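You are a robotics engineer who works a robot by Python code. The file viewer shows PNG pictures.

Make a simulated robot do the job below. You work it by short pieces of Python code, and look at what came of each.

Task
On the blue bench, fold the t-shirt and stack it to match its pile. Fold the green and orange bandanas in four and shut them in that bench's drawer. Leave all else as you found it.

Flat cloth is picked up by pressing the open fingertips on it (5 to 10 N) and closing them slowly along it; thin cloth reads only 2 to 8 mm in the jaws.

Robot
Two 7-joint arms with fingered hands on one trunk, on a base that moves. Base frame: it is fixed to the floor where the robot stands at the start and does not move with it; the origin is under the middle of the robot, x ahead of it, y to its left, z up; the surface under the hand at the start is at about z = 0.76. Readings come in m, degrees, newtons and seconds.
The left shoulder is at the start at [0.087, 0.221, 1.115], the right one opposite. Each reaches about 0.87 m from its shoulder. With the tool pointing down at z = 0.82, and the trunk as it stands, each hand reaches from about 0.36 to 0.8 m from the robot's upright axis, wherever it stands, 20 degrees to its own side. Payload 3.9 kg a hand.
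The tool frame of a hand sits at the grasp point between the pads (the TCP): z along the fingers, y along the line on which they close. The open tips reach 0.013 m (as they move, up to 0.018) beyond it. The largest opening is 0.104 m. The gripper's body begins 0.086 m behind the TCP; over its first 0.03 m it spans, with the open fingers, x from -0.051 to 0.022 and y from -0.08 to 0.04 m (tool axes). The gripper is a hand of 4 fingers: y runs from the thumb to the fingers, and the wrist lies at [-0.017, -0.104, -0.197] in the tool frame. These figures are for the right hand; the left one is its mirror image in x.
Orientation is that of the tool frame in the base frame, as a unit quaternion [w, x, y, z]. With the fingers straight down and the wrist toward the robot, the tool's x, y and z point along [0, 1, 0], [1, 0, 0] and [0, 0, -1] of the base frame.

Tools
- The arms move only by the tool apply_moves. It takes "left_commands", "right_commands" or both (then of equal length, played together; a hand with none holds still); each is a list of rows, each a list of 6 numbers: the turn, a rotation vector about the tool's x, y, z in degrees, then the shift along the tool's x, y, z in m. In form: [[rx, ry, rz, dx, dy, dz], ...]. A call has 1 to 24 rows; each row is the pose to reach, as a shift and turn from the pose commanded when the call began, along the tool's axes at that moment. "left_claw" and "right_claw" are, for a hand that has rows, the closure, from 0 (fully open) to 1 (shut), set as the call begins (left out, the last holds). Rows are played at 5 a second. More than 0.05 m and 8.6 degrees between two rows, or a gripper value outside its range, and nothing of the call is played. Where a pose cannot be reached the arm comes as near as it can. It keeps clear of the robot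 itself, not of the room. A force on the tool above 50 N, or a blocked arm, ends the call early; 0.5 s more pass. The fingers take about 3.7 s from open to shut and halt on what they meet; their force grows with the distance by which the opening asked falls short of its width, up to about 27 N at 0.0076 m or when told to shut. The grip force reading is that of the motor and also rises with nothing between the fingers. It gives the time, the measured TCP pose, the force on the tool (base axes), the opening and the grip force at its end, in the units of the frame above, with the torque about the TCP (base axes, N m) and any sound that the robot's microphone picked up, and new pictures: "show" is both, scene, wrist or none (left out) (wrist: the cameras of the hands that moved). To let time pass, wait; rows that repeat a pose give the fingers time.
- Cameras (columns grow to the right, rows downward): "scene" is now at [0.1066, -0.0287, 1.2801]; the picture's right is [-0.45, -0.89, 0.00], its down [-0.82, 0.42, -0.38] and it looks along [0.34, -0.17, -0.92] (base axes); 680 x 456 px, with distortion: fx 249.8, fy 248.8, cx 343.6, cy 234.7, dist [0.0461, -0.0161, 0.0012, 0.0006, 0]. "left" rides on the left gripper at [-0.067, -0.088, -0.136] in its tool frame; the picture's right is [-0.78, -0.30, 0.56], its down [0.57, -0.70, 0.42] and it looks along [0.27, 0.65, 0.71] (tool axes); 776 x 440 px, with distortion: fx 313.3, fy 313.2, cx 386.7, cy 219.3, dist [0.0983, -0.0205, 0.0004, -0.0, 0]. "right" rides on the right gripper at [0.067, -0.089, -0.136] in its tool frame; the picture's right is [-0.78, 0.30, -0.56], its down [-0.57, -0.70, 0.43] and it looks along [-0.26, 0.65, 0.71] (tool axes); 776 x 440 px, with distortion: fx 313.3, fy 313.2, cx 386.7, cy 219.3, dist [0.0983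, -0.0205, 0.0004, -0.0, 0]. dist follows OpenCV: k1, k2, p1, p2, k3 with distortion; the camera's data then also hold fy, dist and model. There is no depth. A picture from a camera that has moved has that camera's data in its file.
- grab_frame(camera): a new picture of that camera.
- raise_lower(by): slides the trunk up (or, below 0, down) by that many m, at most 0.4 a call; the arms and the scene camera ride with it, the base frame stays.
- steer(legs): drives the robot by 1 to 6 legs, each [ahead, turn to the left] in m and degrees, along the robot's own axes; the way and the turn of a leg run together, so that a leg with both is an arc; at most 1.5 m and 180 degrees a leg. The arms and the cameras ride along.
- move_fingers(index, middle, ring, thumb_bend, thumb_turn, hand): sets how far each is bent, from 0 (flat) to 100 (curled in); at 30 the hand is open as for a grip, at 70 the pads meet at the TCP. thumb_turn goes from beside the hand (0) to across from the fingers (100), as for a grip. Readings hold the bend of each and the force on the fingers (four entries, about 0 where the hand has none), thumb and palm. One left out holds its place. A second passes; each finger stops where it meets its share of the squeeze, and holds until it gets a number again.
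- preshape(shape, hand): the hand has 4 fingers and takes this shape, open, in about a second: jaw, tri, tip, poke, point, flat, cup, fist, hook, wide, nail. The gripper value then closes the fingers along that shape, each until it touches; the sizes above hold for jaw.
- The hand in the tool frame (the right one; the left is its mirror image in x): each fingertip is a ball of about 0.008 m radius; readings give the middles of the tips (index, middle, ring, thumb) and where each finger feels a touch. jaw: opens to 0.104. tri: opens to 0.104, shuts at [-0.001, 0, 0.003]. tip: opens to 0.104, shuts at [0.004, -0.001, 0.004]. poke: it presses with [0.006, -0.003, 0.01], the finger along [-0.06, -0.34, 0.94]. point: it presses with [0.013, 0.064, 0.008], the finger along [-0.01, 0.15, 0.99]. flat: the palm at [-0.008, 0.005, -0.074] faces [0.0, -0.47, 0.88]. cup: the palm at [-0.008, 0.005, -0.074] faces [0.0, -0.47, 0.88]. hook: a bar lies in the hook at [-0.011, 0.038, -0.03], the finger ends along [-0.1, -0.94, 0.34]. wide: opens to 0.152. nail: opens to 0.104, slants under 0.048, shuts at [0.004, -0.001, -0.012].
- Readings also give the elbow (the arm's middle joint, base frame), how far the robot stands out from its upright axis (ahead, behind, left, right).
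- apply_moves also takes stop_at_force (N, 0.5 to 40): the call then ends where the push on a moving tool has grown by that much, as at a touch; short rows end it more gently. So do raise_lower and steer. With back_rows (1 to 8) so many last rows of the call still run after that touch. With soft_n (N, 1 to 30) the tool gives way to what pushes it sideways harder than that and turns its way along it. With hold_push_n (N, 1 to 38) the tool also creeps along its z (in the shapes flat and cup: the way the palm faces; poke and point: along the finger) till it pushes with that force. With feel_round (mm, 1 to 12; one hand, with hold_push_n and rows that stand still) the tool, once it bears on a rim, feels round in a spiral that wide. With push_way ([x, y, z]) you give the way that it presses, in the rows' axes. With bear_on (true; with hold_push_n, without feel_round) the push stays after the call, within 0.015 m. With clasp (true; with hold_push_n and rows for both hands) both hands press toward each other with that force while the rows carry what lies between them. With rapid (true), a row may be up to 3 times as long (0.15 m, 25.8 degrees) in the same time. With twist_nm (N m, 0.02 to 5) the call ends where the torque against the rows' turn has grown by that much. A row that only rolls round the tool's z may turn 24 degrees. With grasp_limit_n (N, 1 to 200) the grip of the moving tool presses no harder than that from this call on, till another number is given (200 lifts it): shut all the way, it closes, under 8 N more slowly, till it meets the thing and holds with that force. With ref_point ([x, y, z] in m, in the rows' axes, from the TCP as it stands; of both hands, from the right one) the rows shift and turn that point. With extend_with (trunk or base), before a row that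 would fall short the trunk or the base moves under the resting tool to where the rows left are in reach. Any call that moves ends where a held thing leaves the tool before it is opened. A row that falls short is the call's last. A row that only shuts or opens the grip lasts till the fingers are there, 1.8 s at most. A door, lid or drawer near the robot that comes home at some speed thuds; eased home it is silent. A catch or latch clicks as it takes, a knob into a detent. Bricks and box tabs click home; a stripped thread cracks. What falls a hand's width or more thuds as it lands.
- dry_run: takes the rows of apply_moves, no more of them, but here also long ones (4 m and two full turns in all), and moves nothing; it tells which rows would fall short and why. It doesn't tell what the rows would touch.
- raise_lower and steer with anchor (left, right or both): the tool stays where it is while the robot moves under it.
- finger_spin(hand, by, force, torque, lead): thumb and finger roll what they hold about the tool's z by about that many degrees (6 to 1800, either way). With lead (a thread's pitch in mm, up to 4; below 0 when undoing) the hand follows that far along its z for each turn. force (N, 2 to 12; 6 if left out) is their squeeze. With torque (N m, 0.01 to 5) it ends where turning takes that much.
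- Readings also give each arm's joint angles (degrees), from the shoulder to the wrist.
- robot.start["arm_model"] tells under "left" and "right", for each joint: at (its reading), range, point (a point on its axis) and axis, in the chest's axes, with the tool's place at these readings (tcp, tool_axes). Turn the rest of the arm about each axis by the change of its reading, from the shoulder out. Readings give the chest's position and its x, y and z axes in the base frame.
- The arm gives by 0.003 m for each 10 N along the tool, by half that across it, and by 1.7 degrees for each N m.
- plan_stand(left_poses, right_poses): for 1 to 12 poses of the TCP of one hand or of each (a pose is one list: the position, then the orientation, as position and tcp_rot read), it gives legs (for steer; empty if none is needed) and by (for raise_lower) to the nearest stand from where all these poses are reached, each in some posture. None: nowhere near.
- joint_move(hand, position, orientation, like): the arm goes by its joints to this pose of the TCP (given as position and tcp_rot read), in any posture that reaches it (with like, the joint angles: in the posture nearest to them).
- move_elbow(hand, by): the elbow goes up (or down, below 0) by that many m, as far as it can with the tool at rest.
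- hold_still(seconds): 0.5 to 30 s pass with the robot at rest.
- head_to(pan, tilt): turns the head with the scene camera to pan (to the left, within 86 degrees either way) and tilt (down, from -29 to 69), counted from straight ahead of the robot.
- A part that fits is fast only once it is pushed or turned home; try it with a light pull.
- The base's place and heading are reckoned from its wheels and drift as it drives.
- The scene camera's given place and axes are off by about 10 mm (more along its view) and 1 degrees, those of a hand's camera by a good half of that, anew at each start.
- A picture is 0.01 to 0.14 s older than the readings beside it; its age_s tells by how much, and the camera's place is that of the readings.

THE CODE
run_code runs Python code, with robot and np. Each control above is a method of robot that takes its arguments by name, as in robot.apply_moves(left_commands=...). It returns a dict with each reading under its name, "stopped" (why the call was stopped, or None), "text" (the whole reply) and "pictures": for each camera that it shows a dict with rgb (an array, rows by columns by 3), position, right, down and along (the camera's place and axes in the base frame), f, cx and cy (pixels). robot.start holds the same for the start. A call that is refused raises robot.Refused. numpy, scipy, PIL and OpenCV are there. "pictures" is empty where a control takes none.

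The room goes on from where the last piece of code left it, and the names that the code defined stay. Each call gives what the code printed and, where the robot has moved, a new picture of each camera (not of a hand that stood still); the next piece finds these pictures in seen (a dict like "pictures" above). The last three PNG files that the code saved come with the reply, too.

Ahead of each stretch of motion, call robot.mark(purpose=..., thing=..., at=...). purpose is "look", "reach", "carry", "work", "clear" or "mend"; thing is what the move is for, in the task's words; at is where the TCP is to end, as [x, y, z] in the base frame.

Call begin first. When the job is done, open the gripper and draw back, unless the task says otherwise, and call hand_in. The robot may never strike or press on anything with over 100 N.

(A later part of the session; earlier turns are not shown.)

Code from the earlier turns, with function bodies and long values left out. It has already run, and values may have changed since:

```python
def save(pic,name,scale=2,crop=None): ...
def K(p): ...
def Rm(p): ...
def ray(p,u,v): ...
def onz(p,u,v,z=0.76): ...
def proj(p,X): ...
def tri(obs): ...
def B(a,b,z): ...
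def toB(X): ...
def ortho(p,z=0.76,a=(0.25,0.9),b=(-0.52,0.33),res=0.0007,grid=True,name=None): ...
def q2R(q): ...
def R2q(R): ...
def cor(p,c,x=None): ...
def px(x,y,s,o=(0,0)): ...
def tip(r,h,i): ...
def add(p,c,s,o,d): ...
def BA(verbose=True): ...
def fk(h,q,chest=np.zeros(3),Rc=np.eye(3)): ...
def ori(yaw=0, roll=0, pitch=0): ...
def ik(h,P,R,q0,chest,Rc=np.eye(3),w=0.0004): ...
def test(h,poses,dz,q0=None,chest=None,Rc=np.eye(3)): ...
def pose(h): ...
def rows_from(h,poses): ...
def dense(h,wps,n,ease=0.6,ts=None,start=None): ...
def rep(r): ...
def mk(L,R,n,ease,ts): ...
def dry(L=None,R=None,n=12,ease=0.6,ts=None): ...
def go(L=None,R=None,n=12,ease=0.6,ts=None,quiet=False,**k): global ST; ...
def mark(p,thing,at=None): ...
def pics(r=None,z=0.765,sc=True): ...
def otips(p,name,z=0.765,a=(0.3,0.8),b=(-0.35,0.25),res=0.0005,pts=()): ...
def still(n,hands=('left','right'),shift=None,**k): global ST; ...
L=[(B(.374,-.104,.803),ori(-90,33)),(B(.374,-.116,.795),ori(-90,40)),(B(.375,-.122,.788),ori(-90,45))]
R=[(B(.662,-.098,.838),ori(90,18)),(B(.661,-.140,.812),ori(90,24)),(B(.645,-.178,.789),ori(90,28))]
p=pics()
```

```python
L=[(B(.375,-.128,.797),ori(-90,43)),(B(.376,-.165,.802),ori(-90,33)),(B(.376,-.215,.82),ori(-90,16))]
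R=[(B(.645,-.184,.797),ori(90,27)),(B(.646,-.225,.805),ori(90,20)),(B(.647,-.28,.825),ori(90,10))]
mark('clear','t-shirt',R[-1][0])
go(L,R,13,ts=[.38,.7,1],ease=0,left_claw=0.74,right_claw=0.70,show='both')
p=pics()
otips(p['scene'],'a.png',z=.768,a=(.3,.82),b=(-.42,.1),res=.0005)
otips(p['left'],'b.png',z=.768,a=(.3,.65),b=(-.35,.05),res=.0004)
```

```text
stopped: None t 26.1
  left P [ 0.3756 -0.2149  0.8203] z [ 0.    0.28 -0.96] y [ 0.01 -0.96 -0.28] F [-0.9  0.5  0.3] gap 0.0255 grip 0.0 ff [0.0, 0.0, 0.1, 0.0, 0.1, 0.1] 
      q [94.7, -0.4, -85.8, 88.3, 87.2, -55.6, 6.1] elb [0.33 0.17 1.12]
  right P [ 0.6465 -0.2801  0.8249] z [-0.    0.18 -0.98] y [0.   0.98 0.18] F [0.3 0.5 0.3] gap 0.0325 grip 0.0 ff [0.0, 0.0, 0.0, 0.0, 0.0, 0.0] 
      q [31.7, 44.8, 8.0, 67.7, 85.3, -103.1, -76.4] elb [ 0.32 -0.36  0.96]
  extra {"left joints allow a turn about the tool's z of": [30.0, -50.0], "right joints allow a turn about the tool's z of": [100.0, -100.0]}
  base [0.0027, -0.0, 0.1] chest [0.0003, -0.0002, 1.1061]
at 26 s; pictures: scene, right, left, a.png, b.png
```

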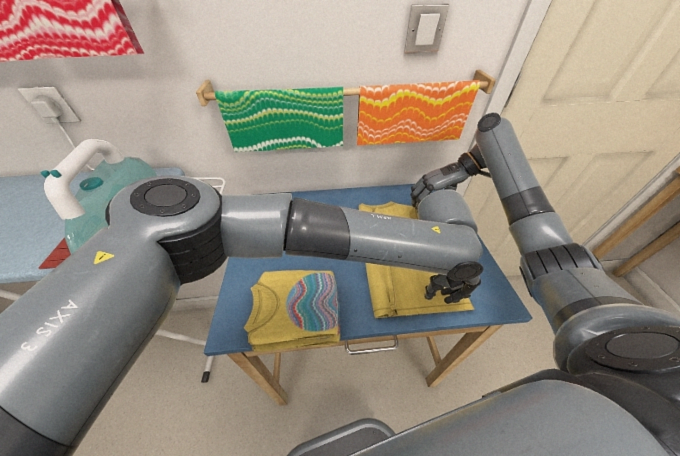

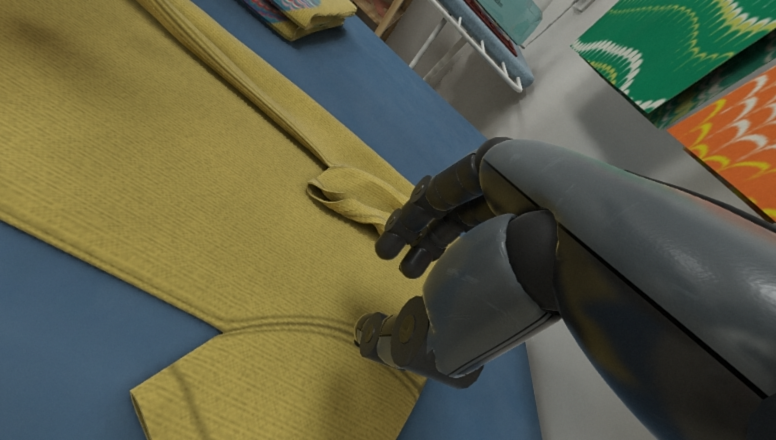

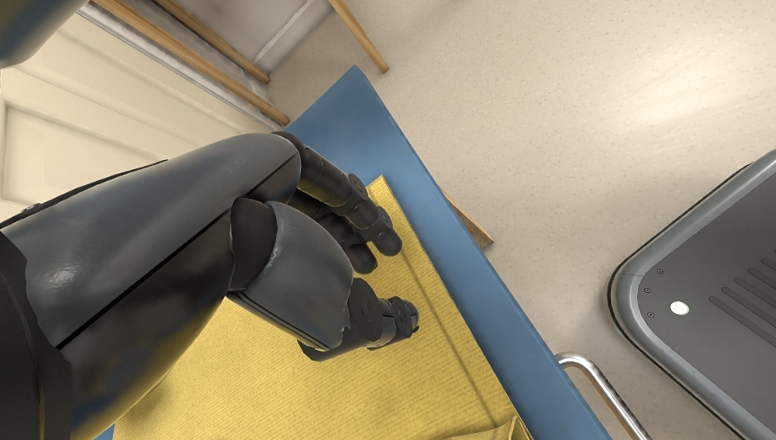

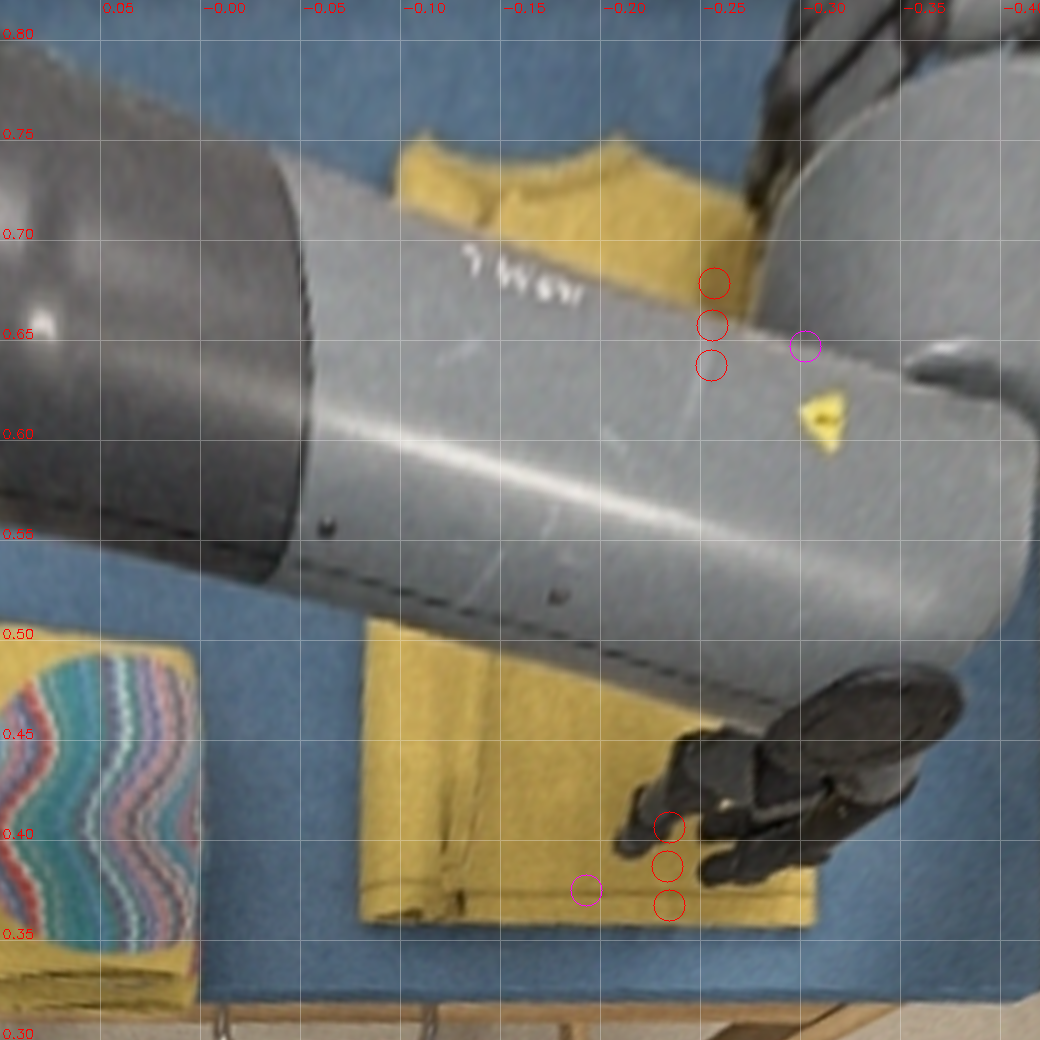

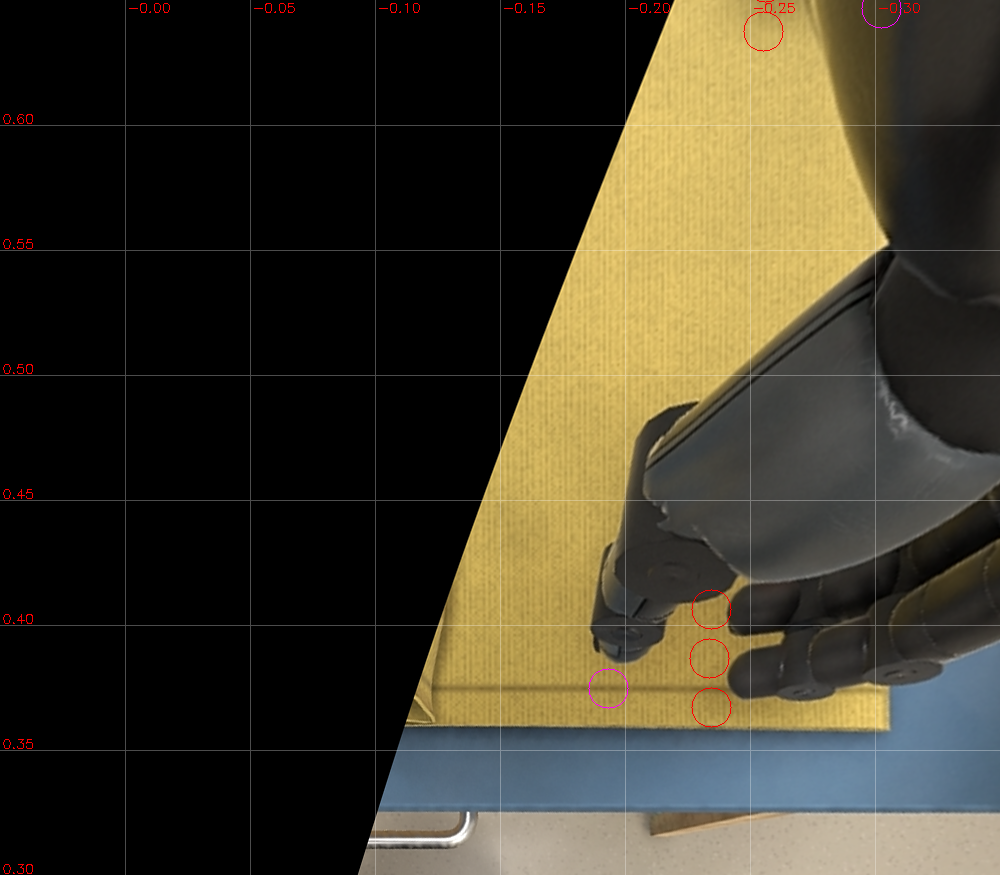

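```python
save(p['right'],'a.png',4,(100,0,500,300))
otips(p['right'],'b.png',z=.768,a=(.3,.82),b=(-.42,.0),res=.0005)
save(p['scene'],'c.png',10,(350,250,450,330))
```

```text
at 26 s; pictures: a.png, b.png, c.png
```

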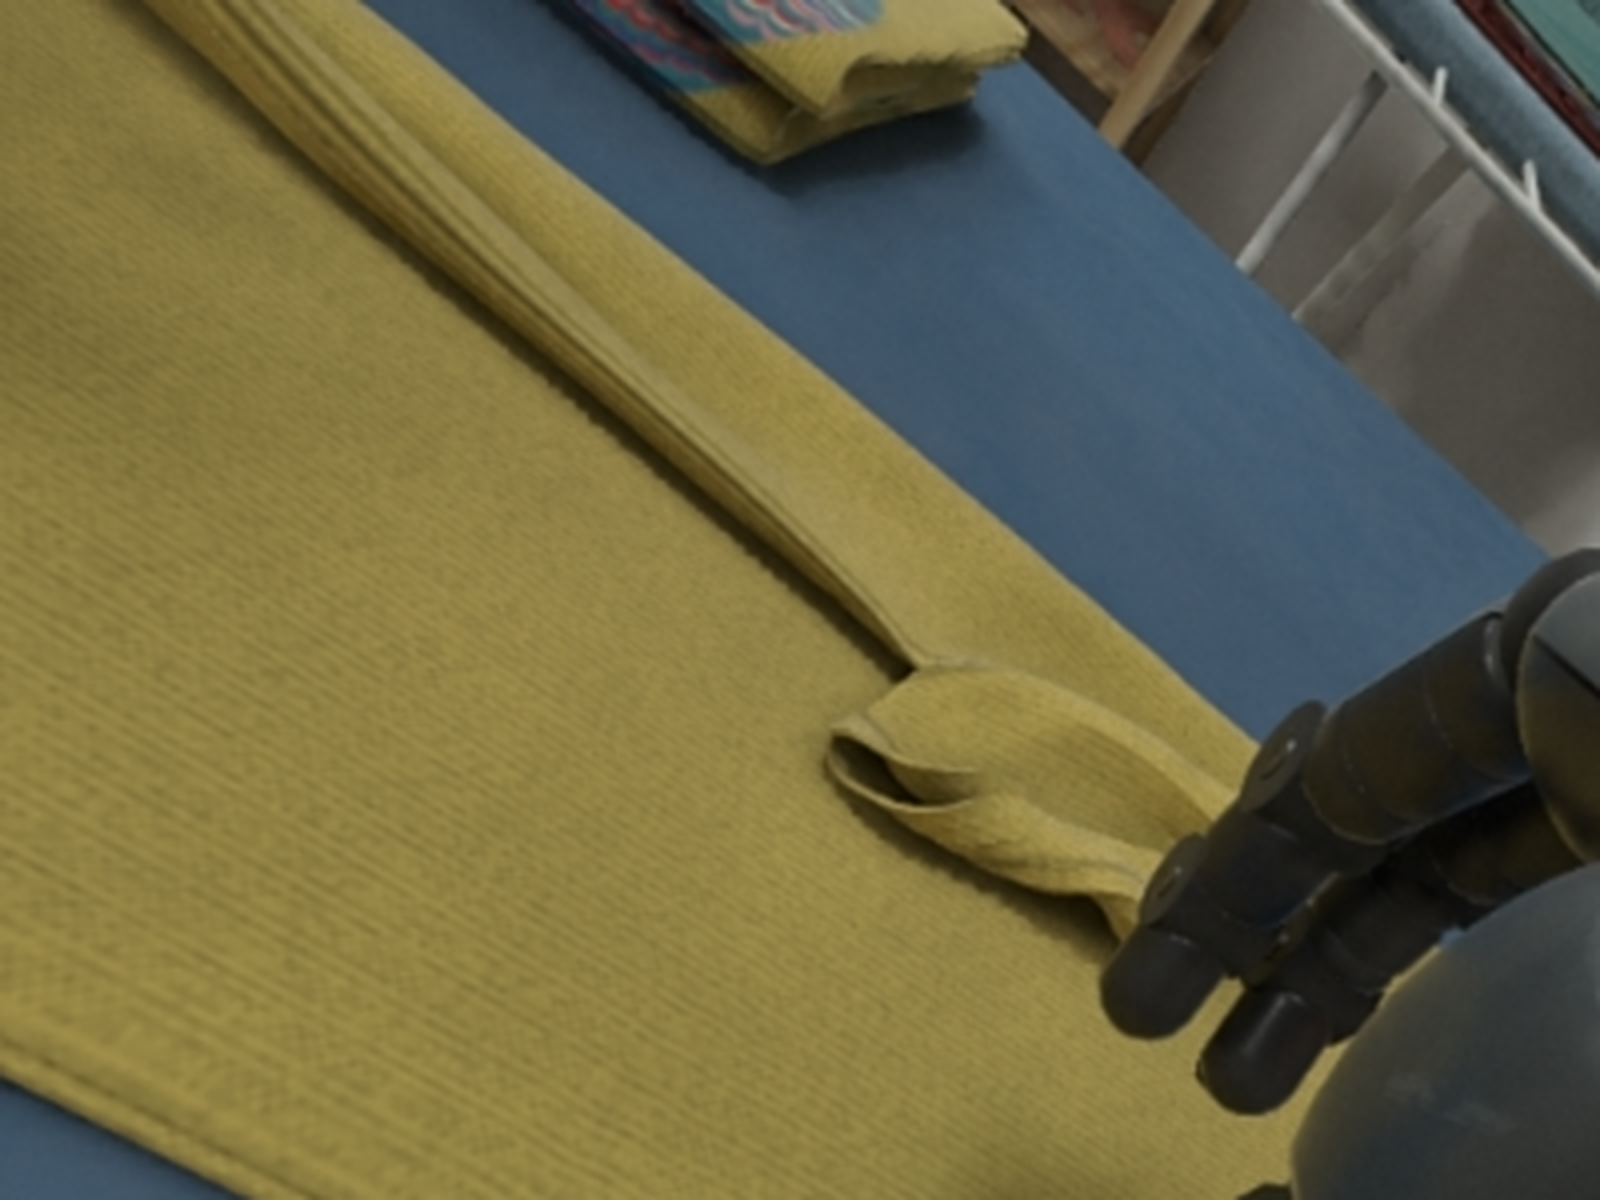

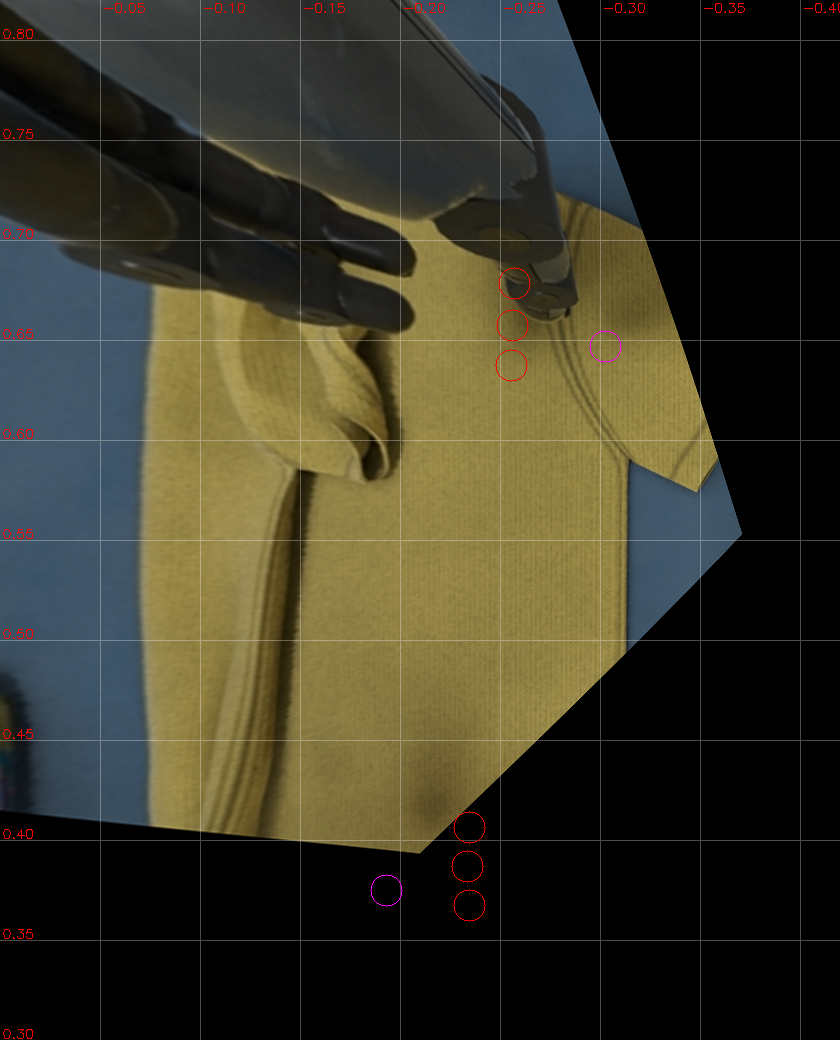

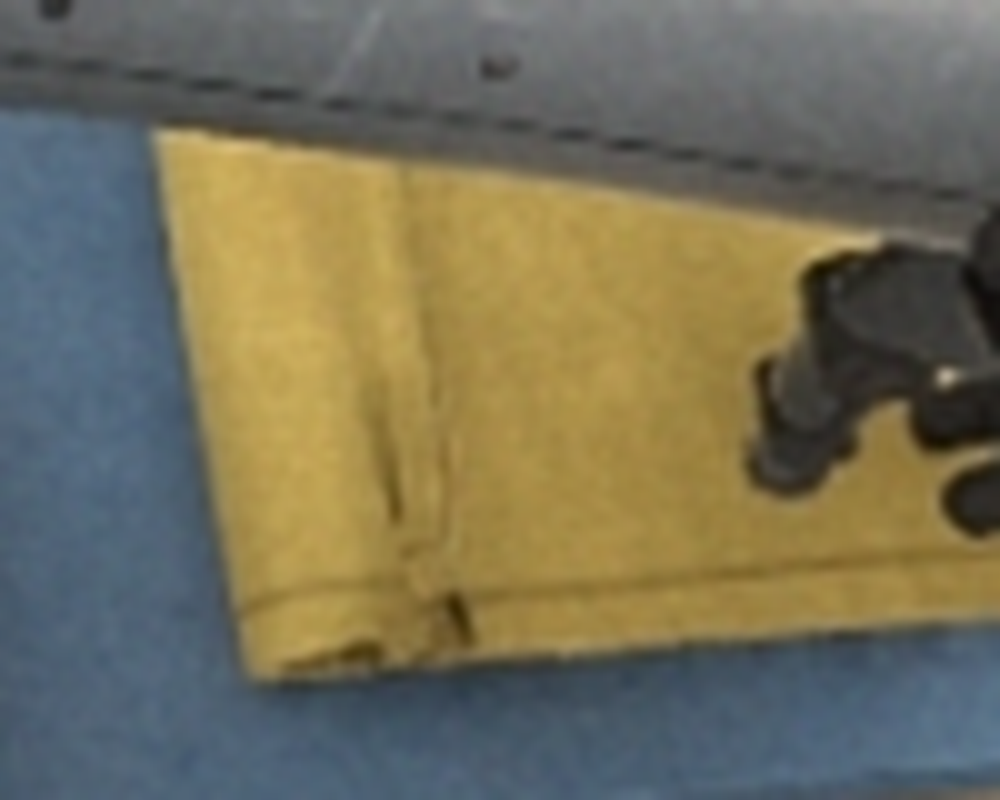

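```python
L=[(B(.375,-.265,.812),ori(-90,5)),(B(.375,-.2865,.783),ori(-90))]
R=[(B(.649,-.35,.815),ori(90,3)),(B(.649,-.373,.783),ori(90))]
mark('reach','t-shirt',R[-1][0])
go(L,R,7,ts=[.6,1],ease=.5,left_claw=0.79,right_claw=0.78,show='both')
p=pics()
otips(p['right'],'a.png',z=.766,a=(.4,.82),b=(-.45,.0),res=.0004)
otips(p['left'],'b.png',z=.766,a=(.3,.55),b=(-.4,-.1),res=.0004)
```

```text
stopped: None t 28.1
  left P [ 0.375  -0.2864  0.7827] z [ 0.  0. -1.] y [-0. -1. -0.] F [-0.   0.2  0.3] gap 0.0224 grip 0.1 ff [0.0, 0.0, 0.1, 0.0, 0.1, 0.1] 
      q [88.9, -6.8, -90.8, 80.4, 81.3, -36.0, 5.1] elb [0.32 0.15 1.08]
  right P [ 0.6497 -0.3729  0.7841] z [ 0. -0. -1.] y [ 0.  1. -0.] F [-0.1  0.5  0.3] gap 0.0224 grip 0.1 ff [0.1, 0.0, 0.0, 0.0, 0.0, 0.0] 
      q [36.0, 49.7, 2.2, 52.0, 78.0, -101.4, -90.5] elb [ 0.33 -0.36  0.99]
  extra {"left joints allow a turn about the tool's z of": [20.0, -50.0], "right joints allow a turn about the tool's z of": [90.0, -20.0]}
  base [0.0027, -0.0, 0.1] chest [-0.0, -0.0004, 1.1071]
at 28 s; pictures: scene, right, left, a.png, b.png
```

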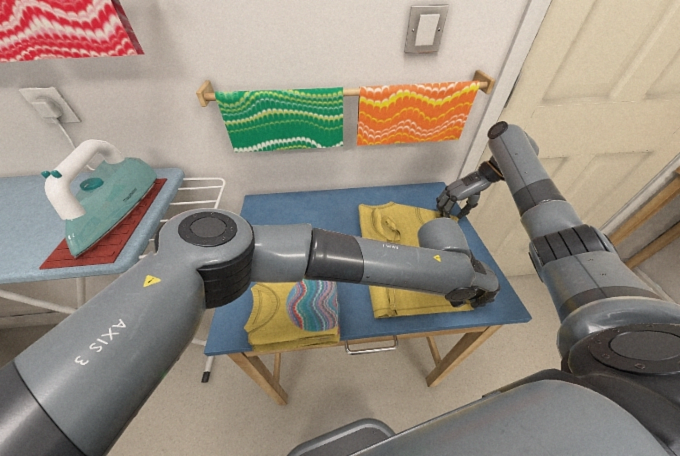

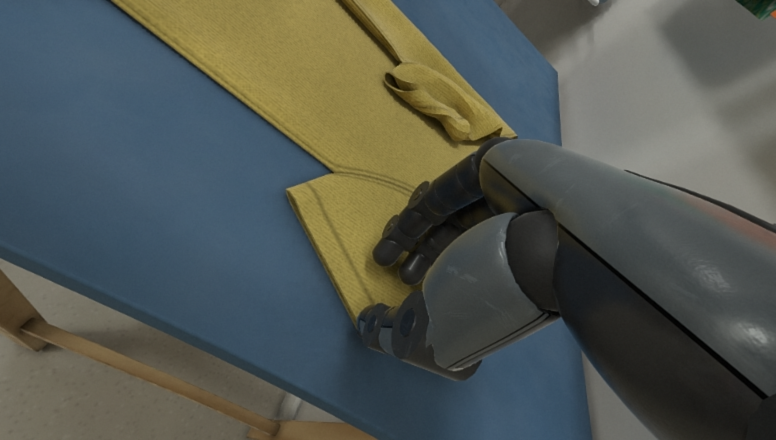

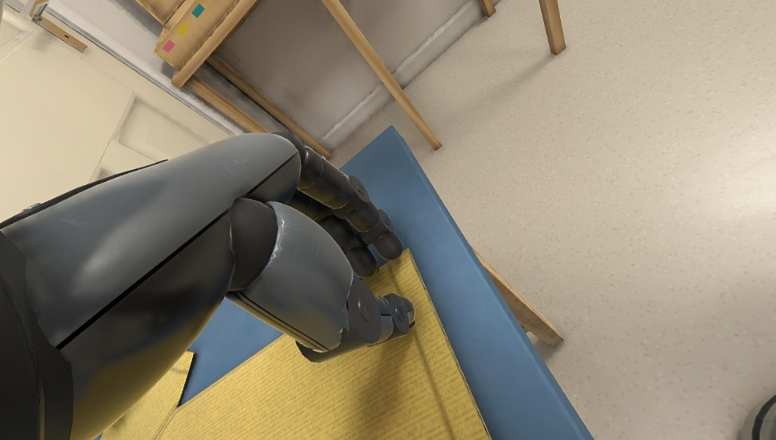

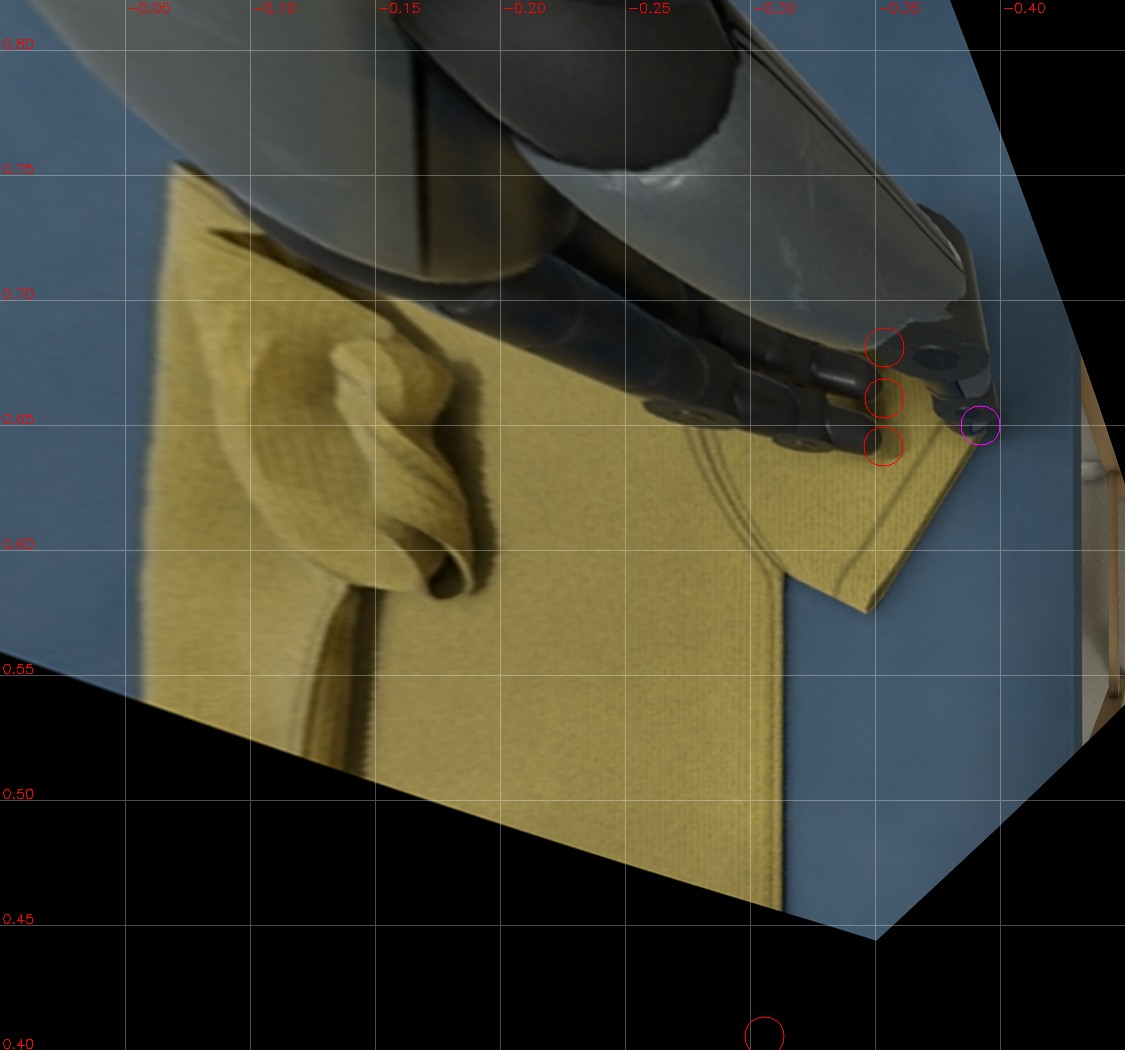

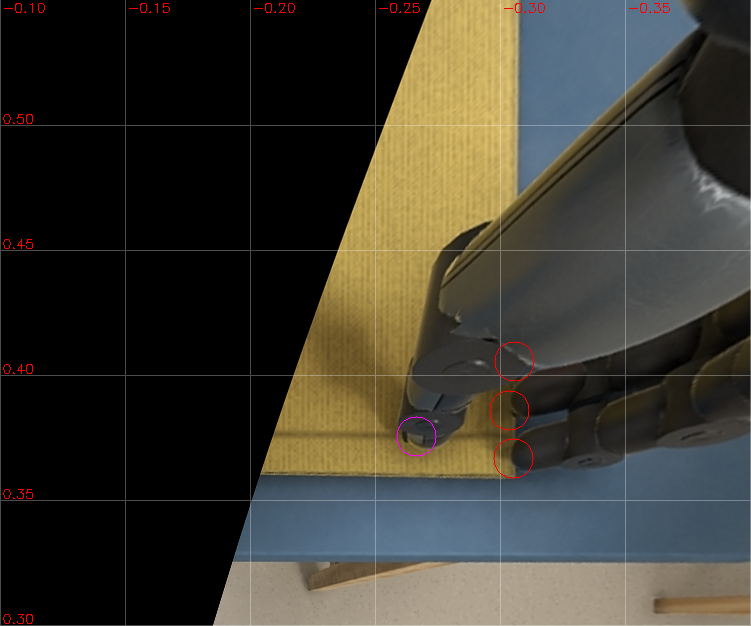

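```python
save(p['right'],'a.png',8,(350,20,530,170))
save(p['scene'],'b.png',14,(345,185,445,255))
otips(p['scene'],'c.png',z=.770,a=(.3,.82),b=(-.42,.1),res=.0005)
A2=p
```

```text
at 28 s; pictures: a.png, b.png, c.png
```

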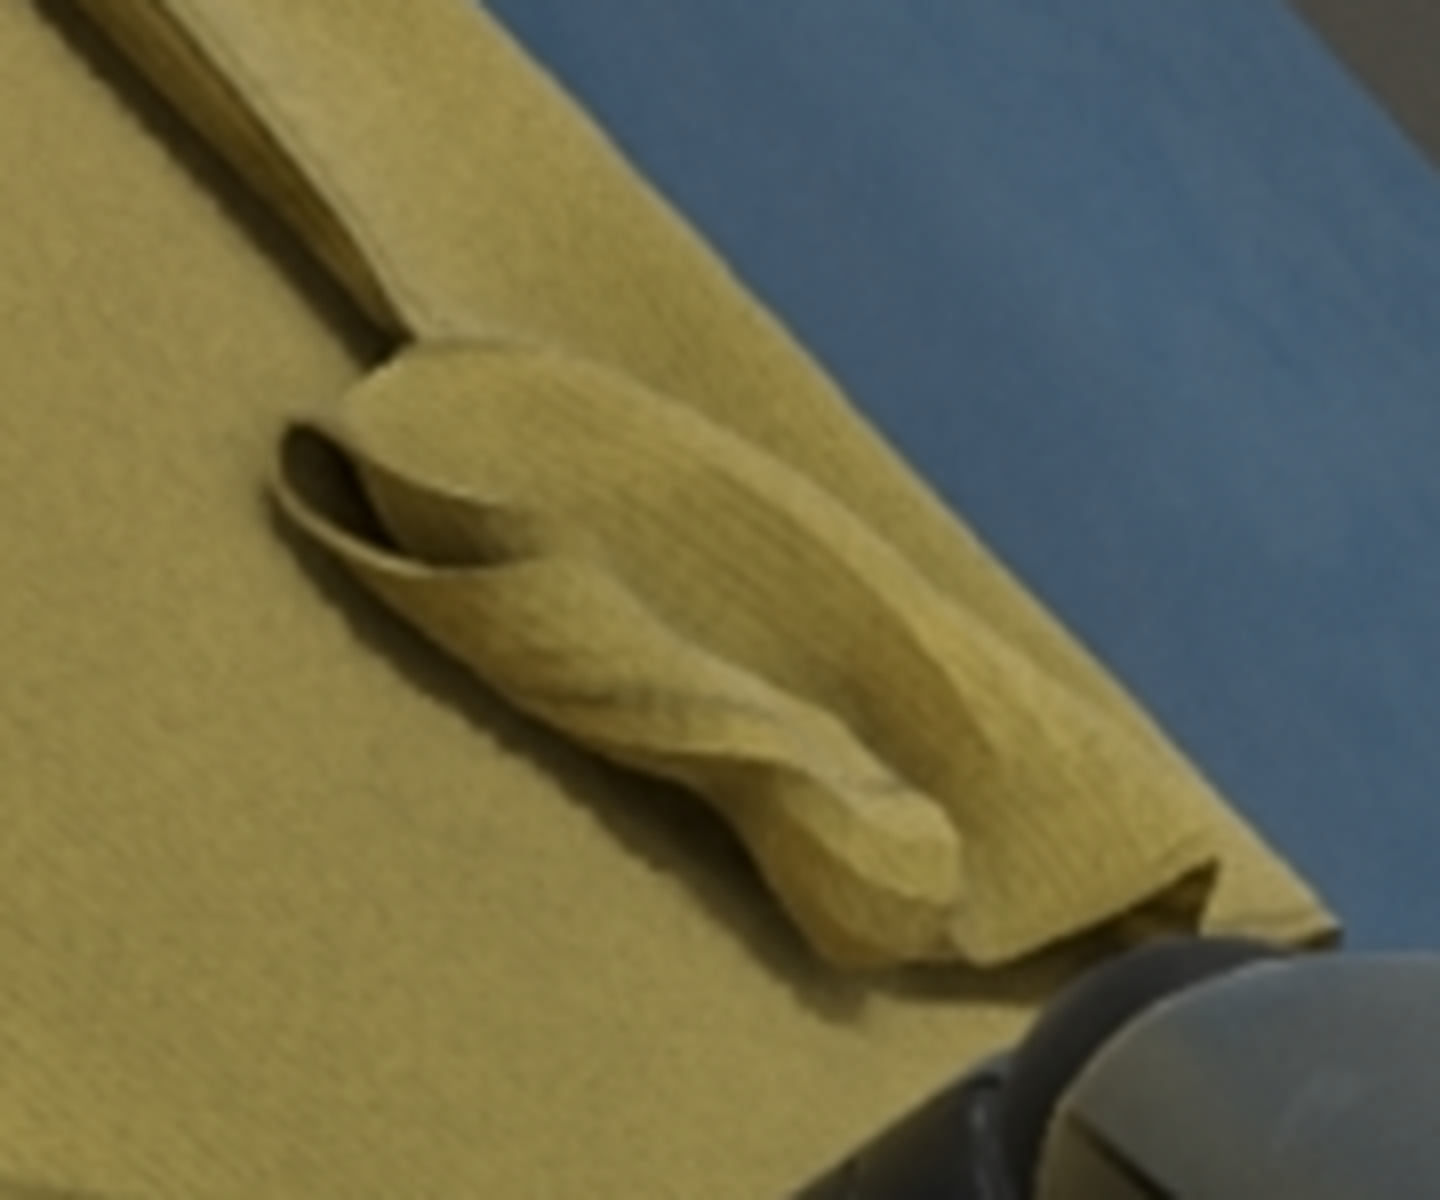

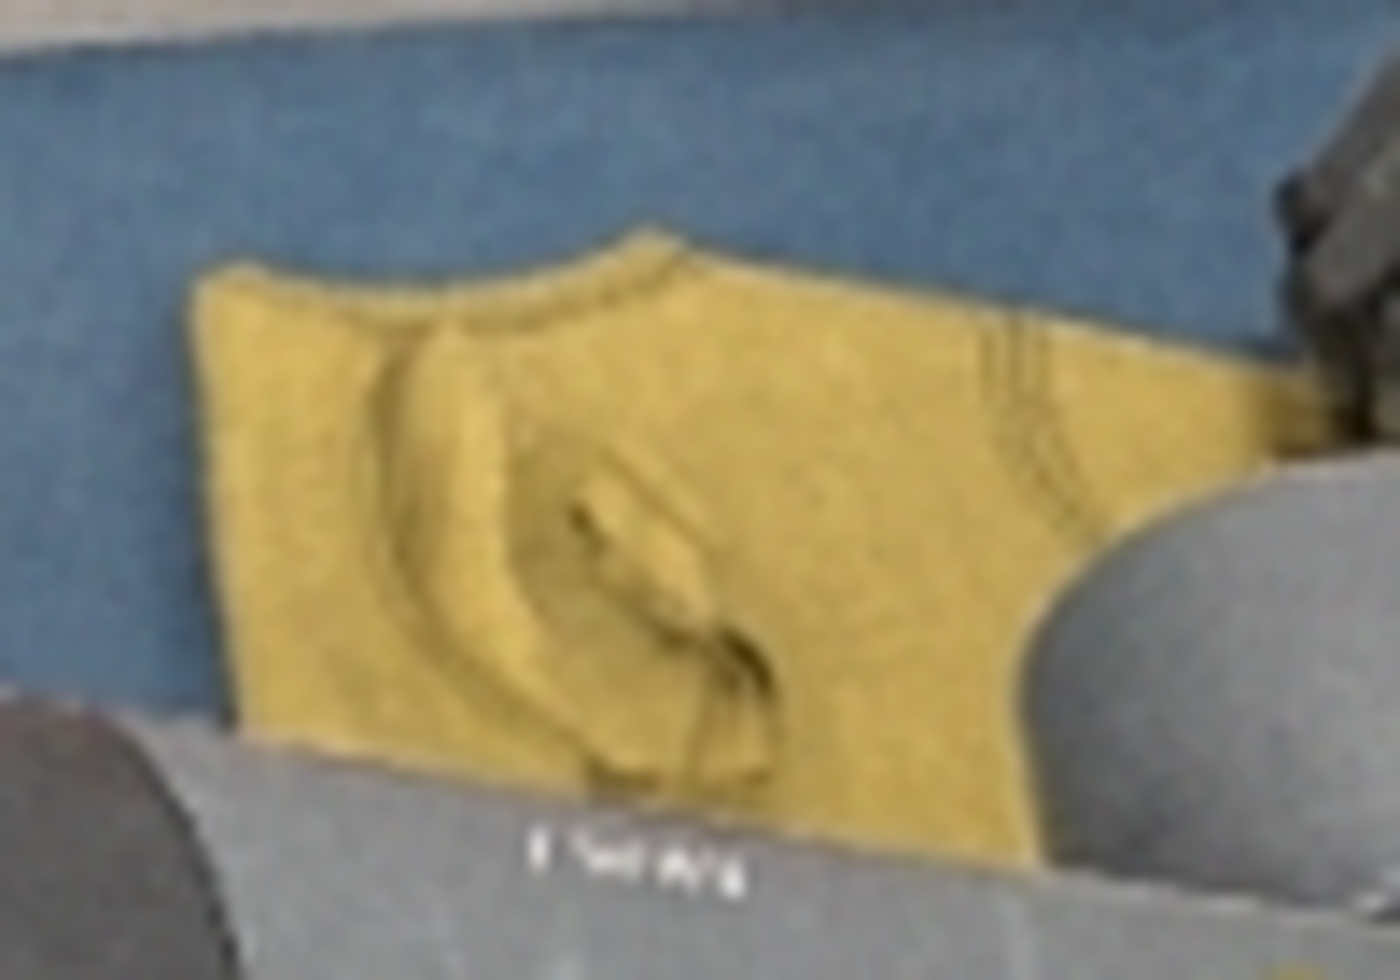

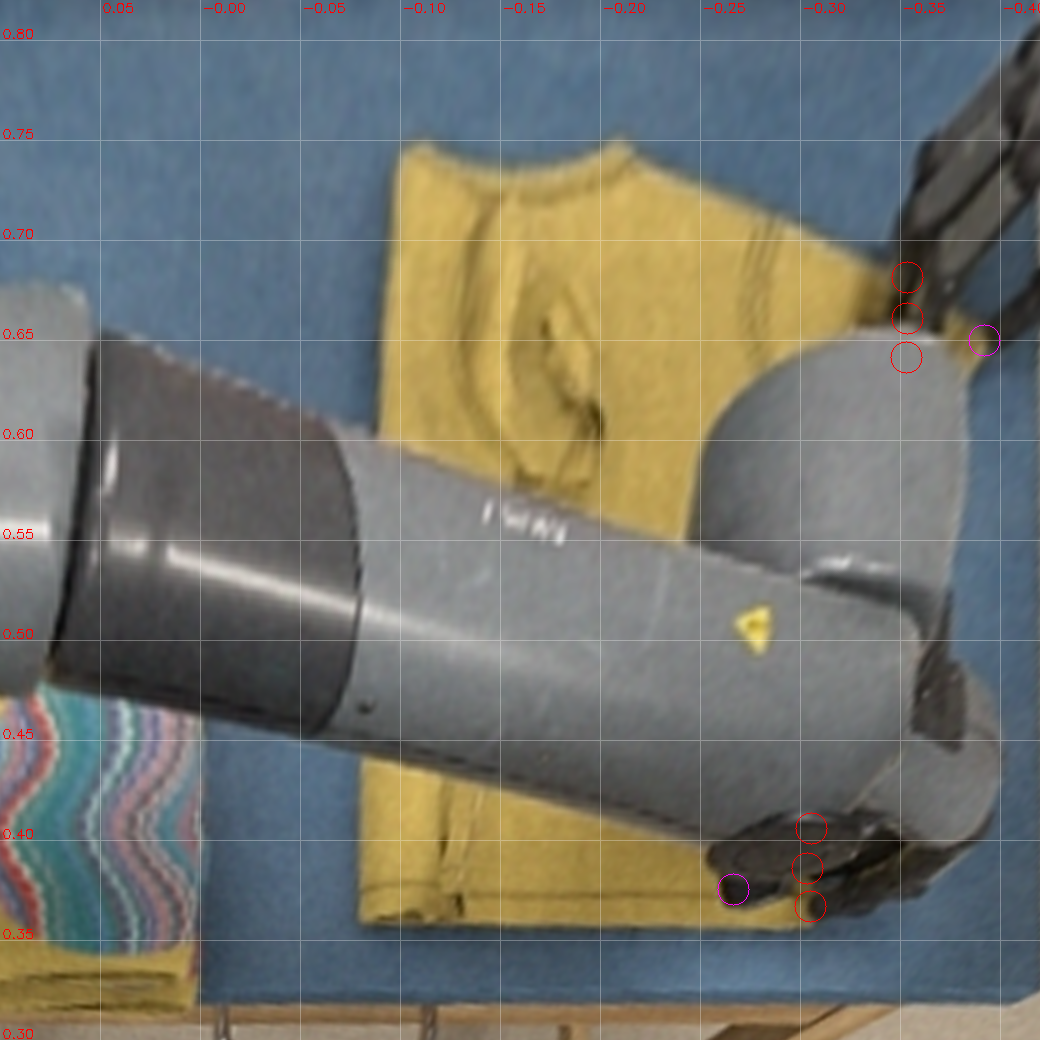

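```python
R=[(B(.647,-.30,.815),ori(90)),(B(.645,-.20,.815),ori(90)),(B(.645,-.174,.80),ori(90)),(B(.645,-.176,.784),ori(90)),(B(.642,-.215,.783),ori(90)),(B(.642,-.245,.785),ori(90)),(B(.646,-.29,.80),ori(90))]
d=dry(None,R,24,ease=0,ts=[.14,.29,.38,.5,.71,.87,1])
```

```text
every row is in reach
right fingertips at the last pose, as now bent (base frame): [[0.569, -0.396, 0.796], [0.587, -0.4, 0.796], [0.607, -0.404, 0.8], [0.569, -0.435, 0.797]]
at 28 s; pictures: scene
```

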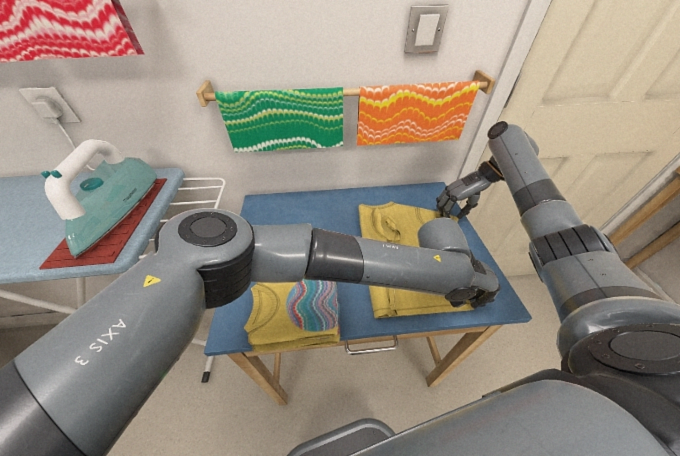

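```python
R=[(B(.647,-.31,.815),ori(90)),(B(.645,-.215,.816),ori(90)),(B(.645,-.188,.802),ori(90)),(B(.645,-.189,.784),ori(90)),(B(.643,-.220,.783),ori(90)),(B(.641,-.248,.785),ori(90)),(B(.646,-.30,.808),ori(90))]
mark('mend','t-shirt',R[-1][0])
go(None,R,22,ease=0,ts=[.14,.29,.38,.5,.7,.86,1],right_claw=0.6,show='both')
p=pics()
save(p['right'],'a.png',4,(200,20,560,320))
otips(p['scene'],'c.png',z=.770,a=(.3,.82),b=(-.42,.1),res=.0005)
```

```text
stopped: None t 33.0
  left P [ 0.3751 -0.2861  0.7828] z [ 0.  0. -1.] y [-0. -1. -0.] F [ 0.  -0.1  0.1] gap 0.0224 grip 0.1 ff [0.0, 0.0, 0.1, 0.0, 0.0, 0.1] 
      q [89.0, -6.7, -90.7, 80.5, 81.3, -36.0, 5.1] elb [0.32 0.15 1.08]
  right P [ 0.6456 -0.3004  0.8076] z [ 0. -0. -1.] y [-0.01  1.   -0.  ] F [-0.2  0.2  0. ] gap 0.0417 grip 0.0 ff [0.0, 0.1, 0.0, 0.0, 0.0, 0.0] 
      q [30.6, 48.5, 0.5, 70.5, 82.0, -99.8, -76.1] elb [ 0.31 -0.37  0.96]
  extra {"right joints allow a turn about the tool's z of": [90.0, -100.0]}
  base [0.0027, -0.0, 0.1] chest [0.0005, -0.0003, 1.1064]
at 33 s; pictures: scene, right, a.png, c.png
```

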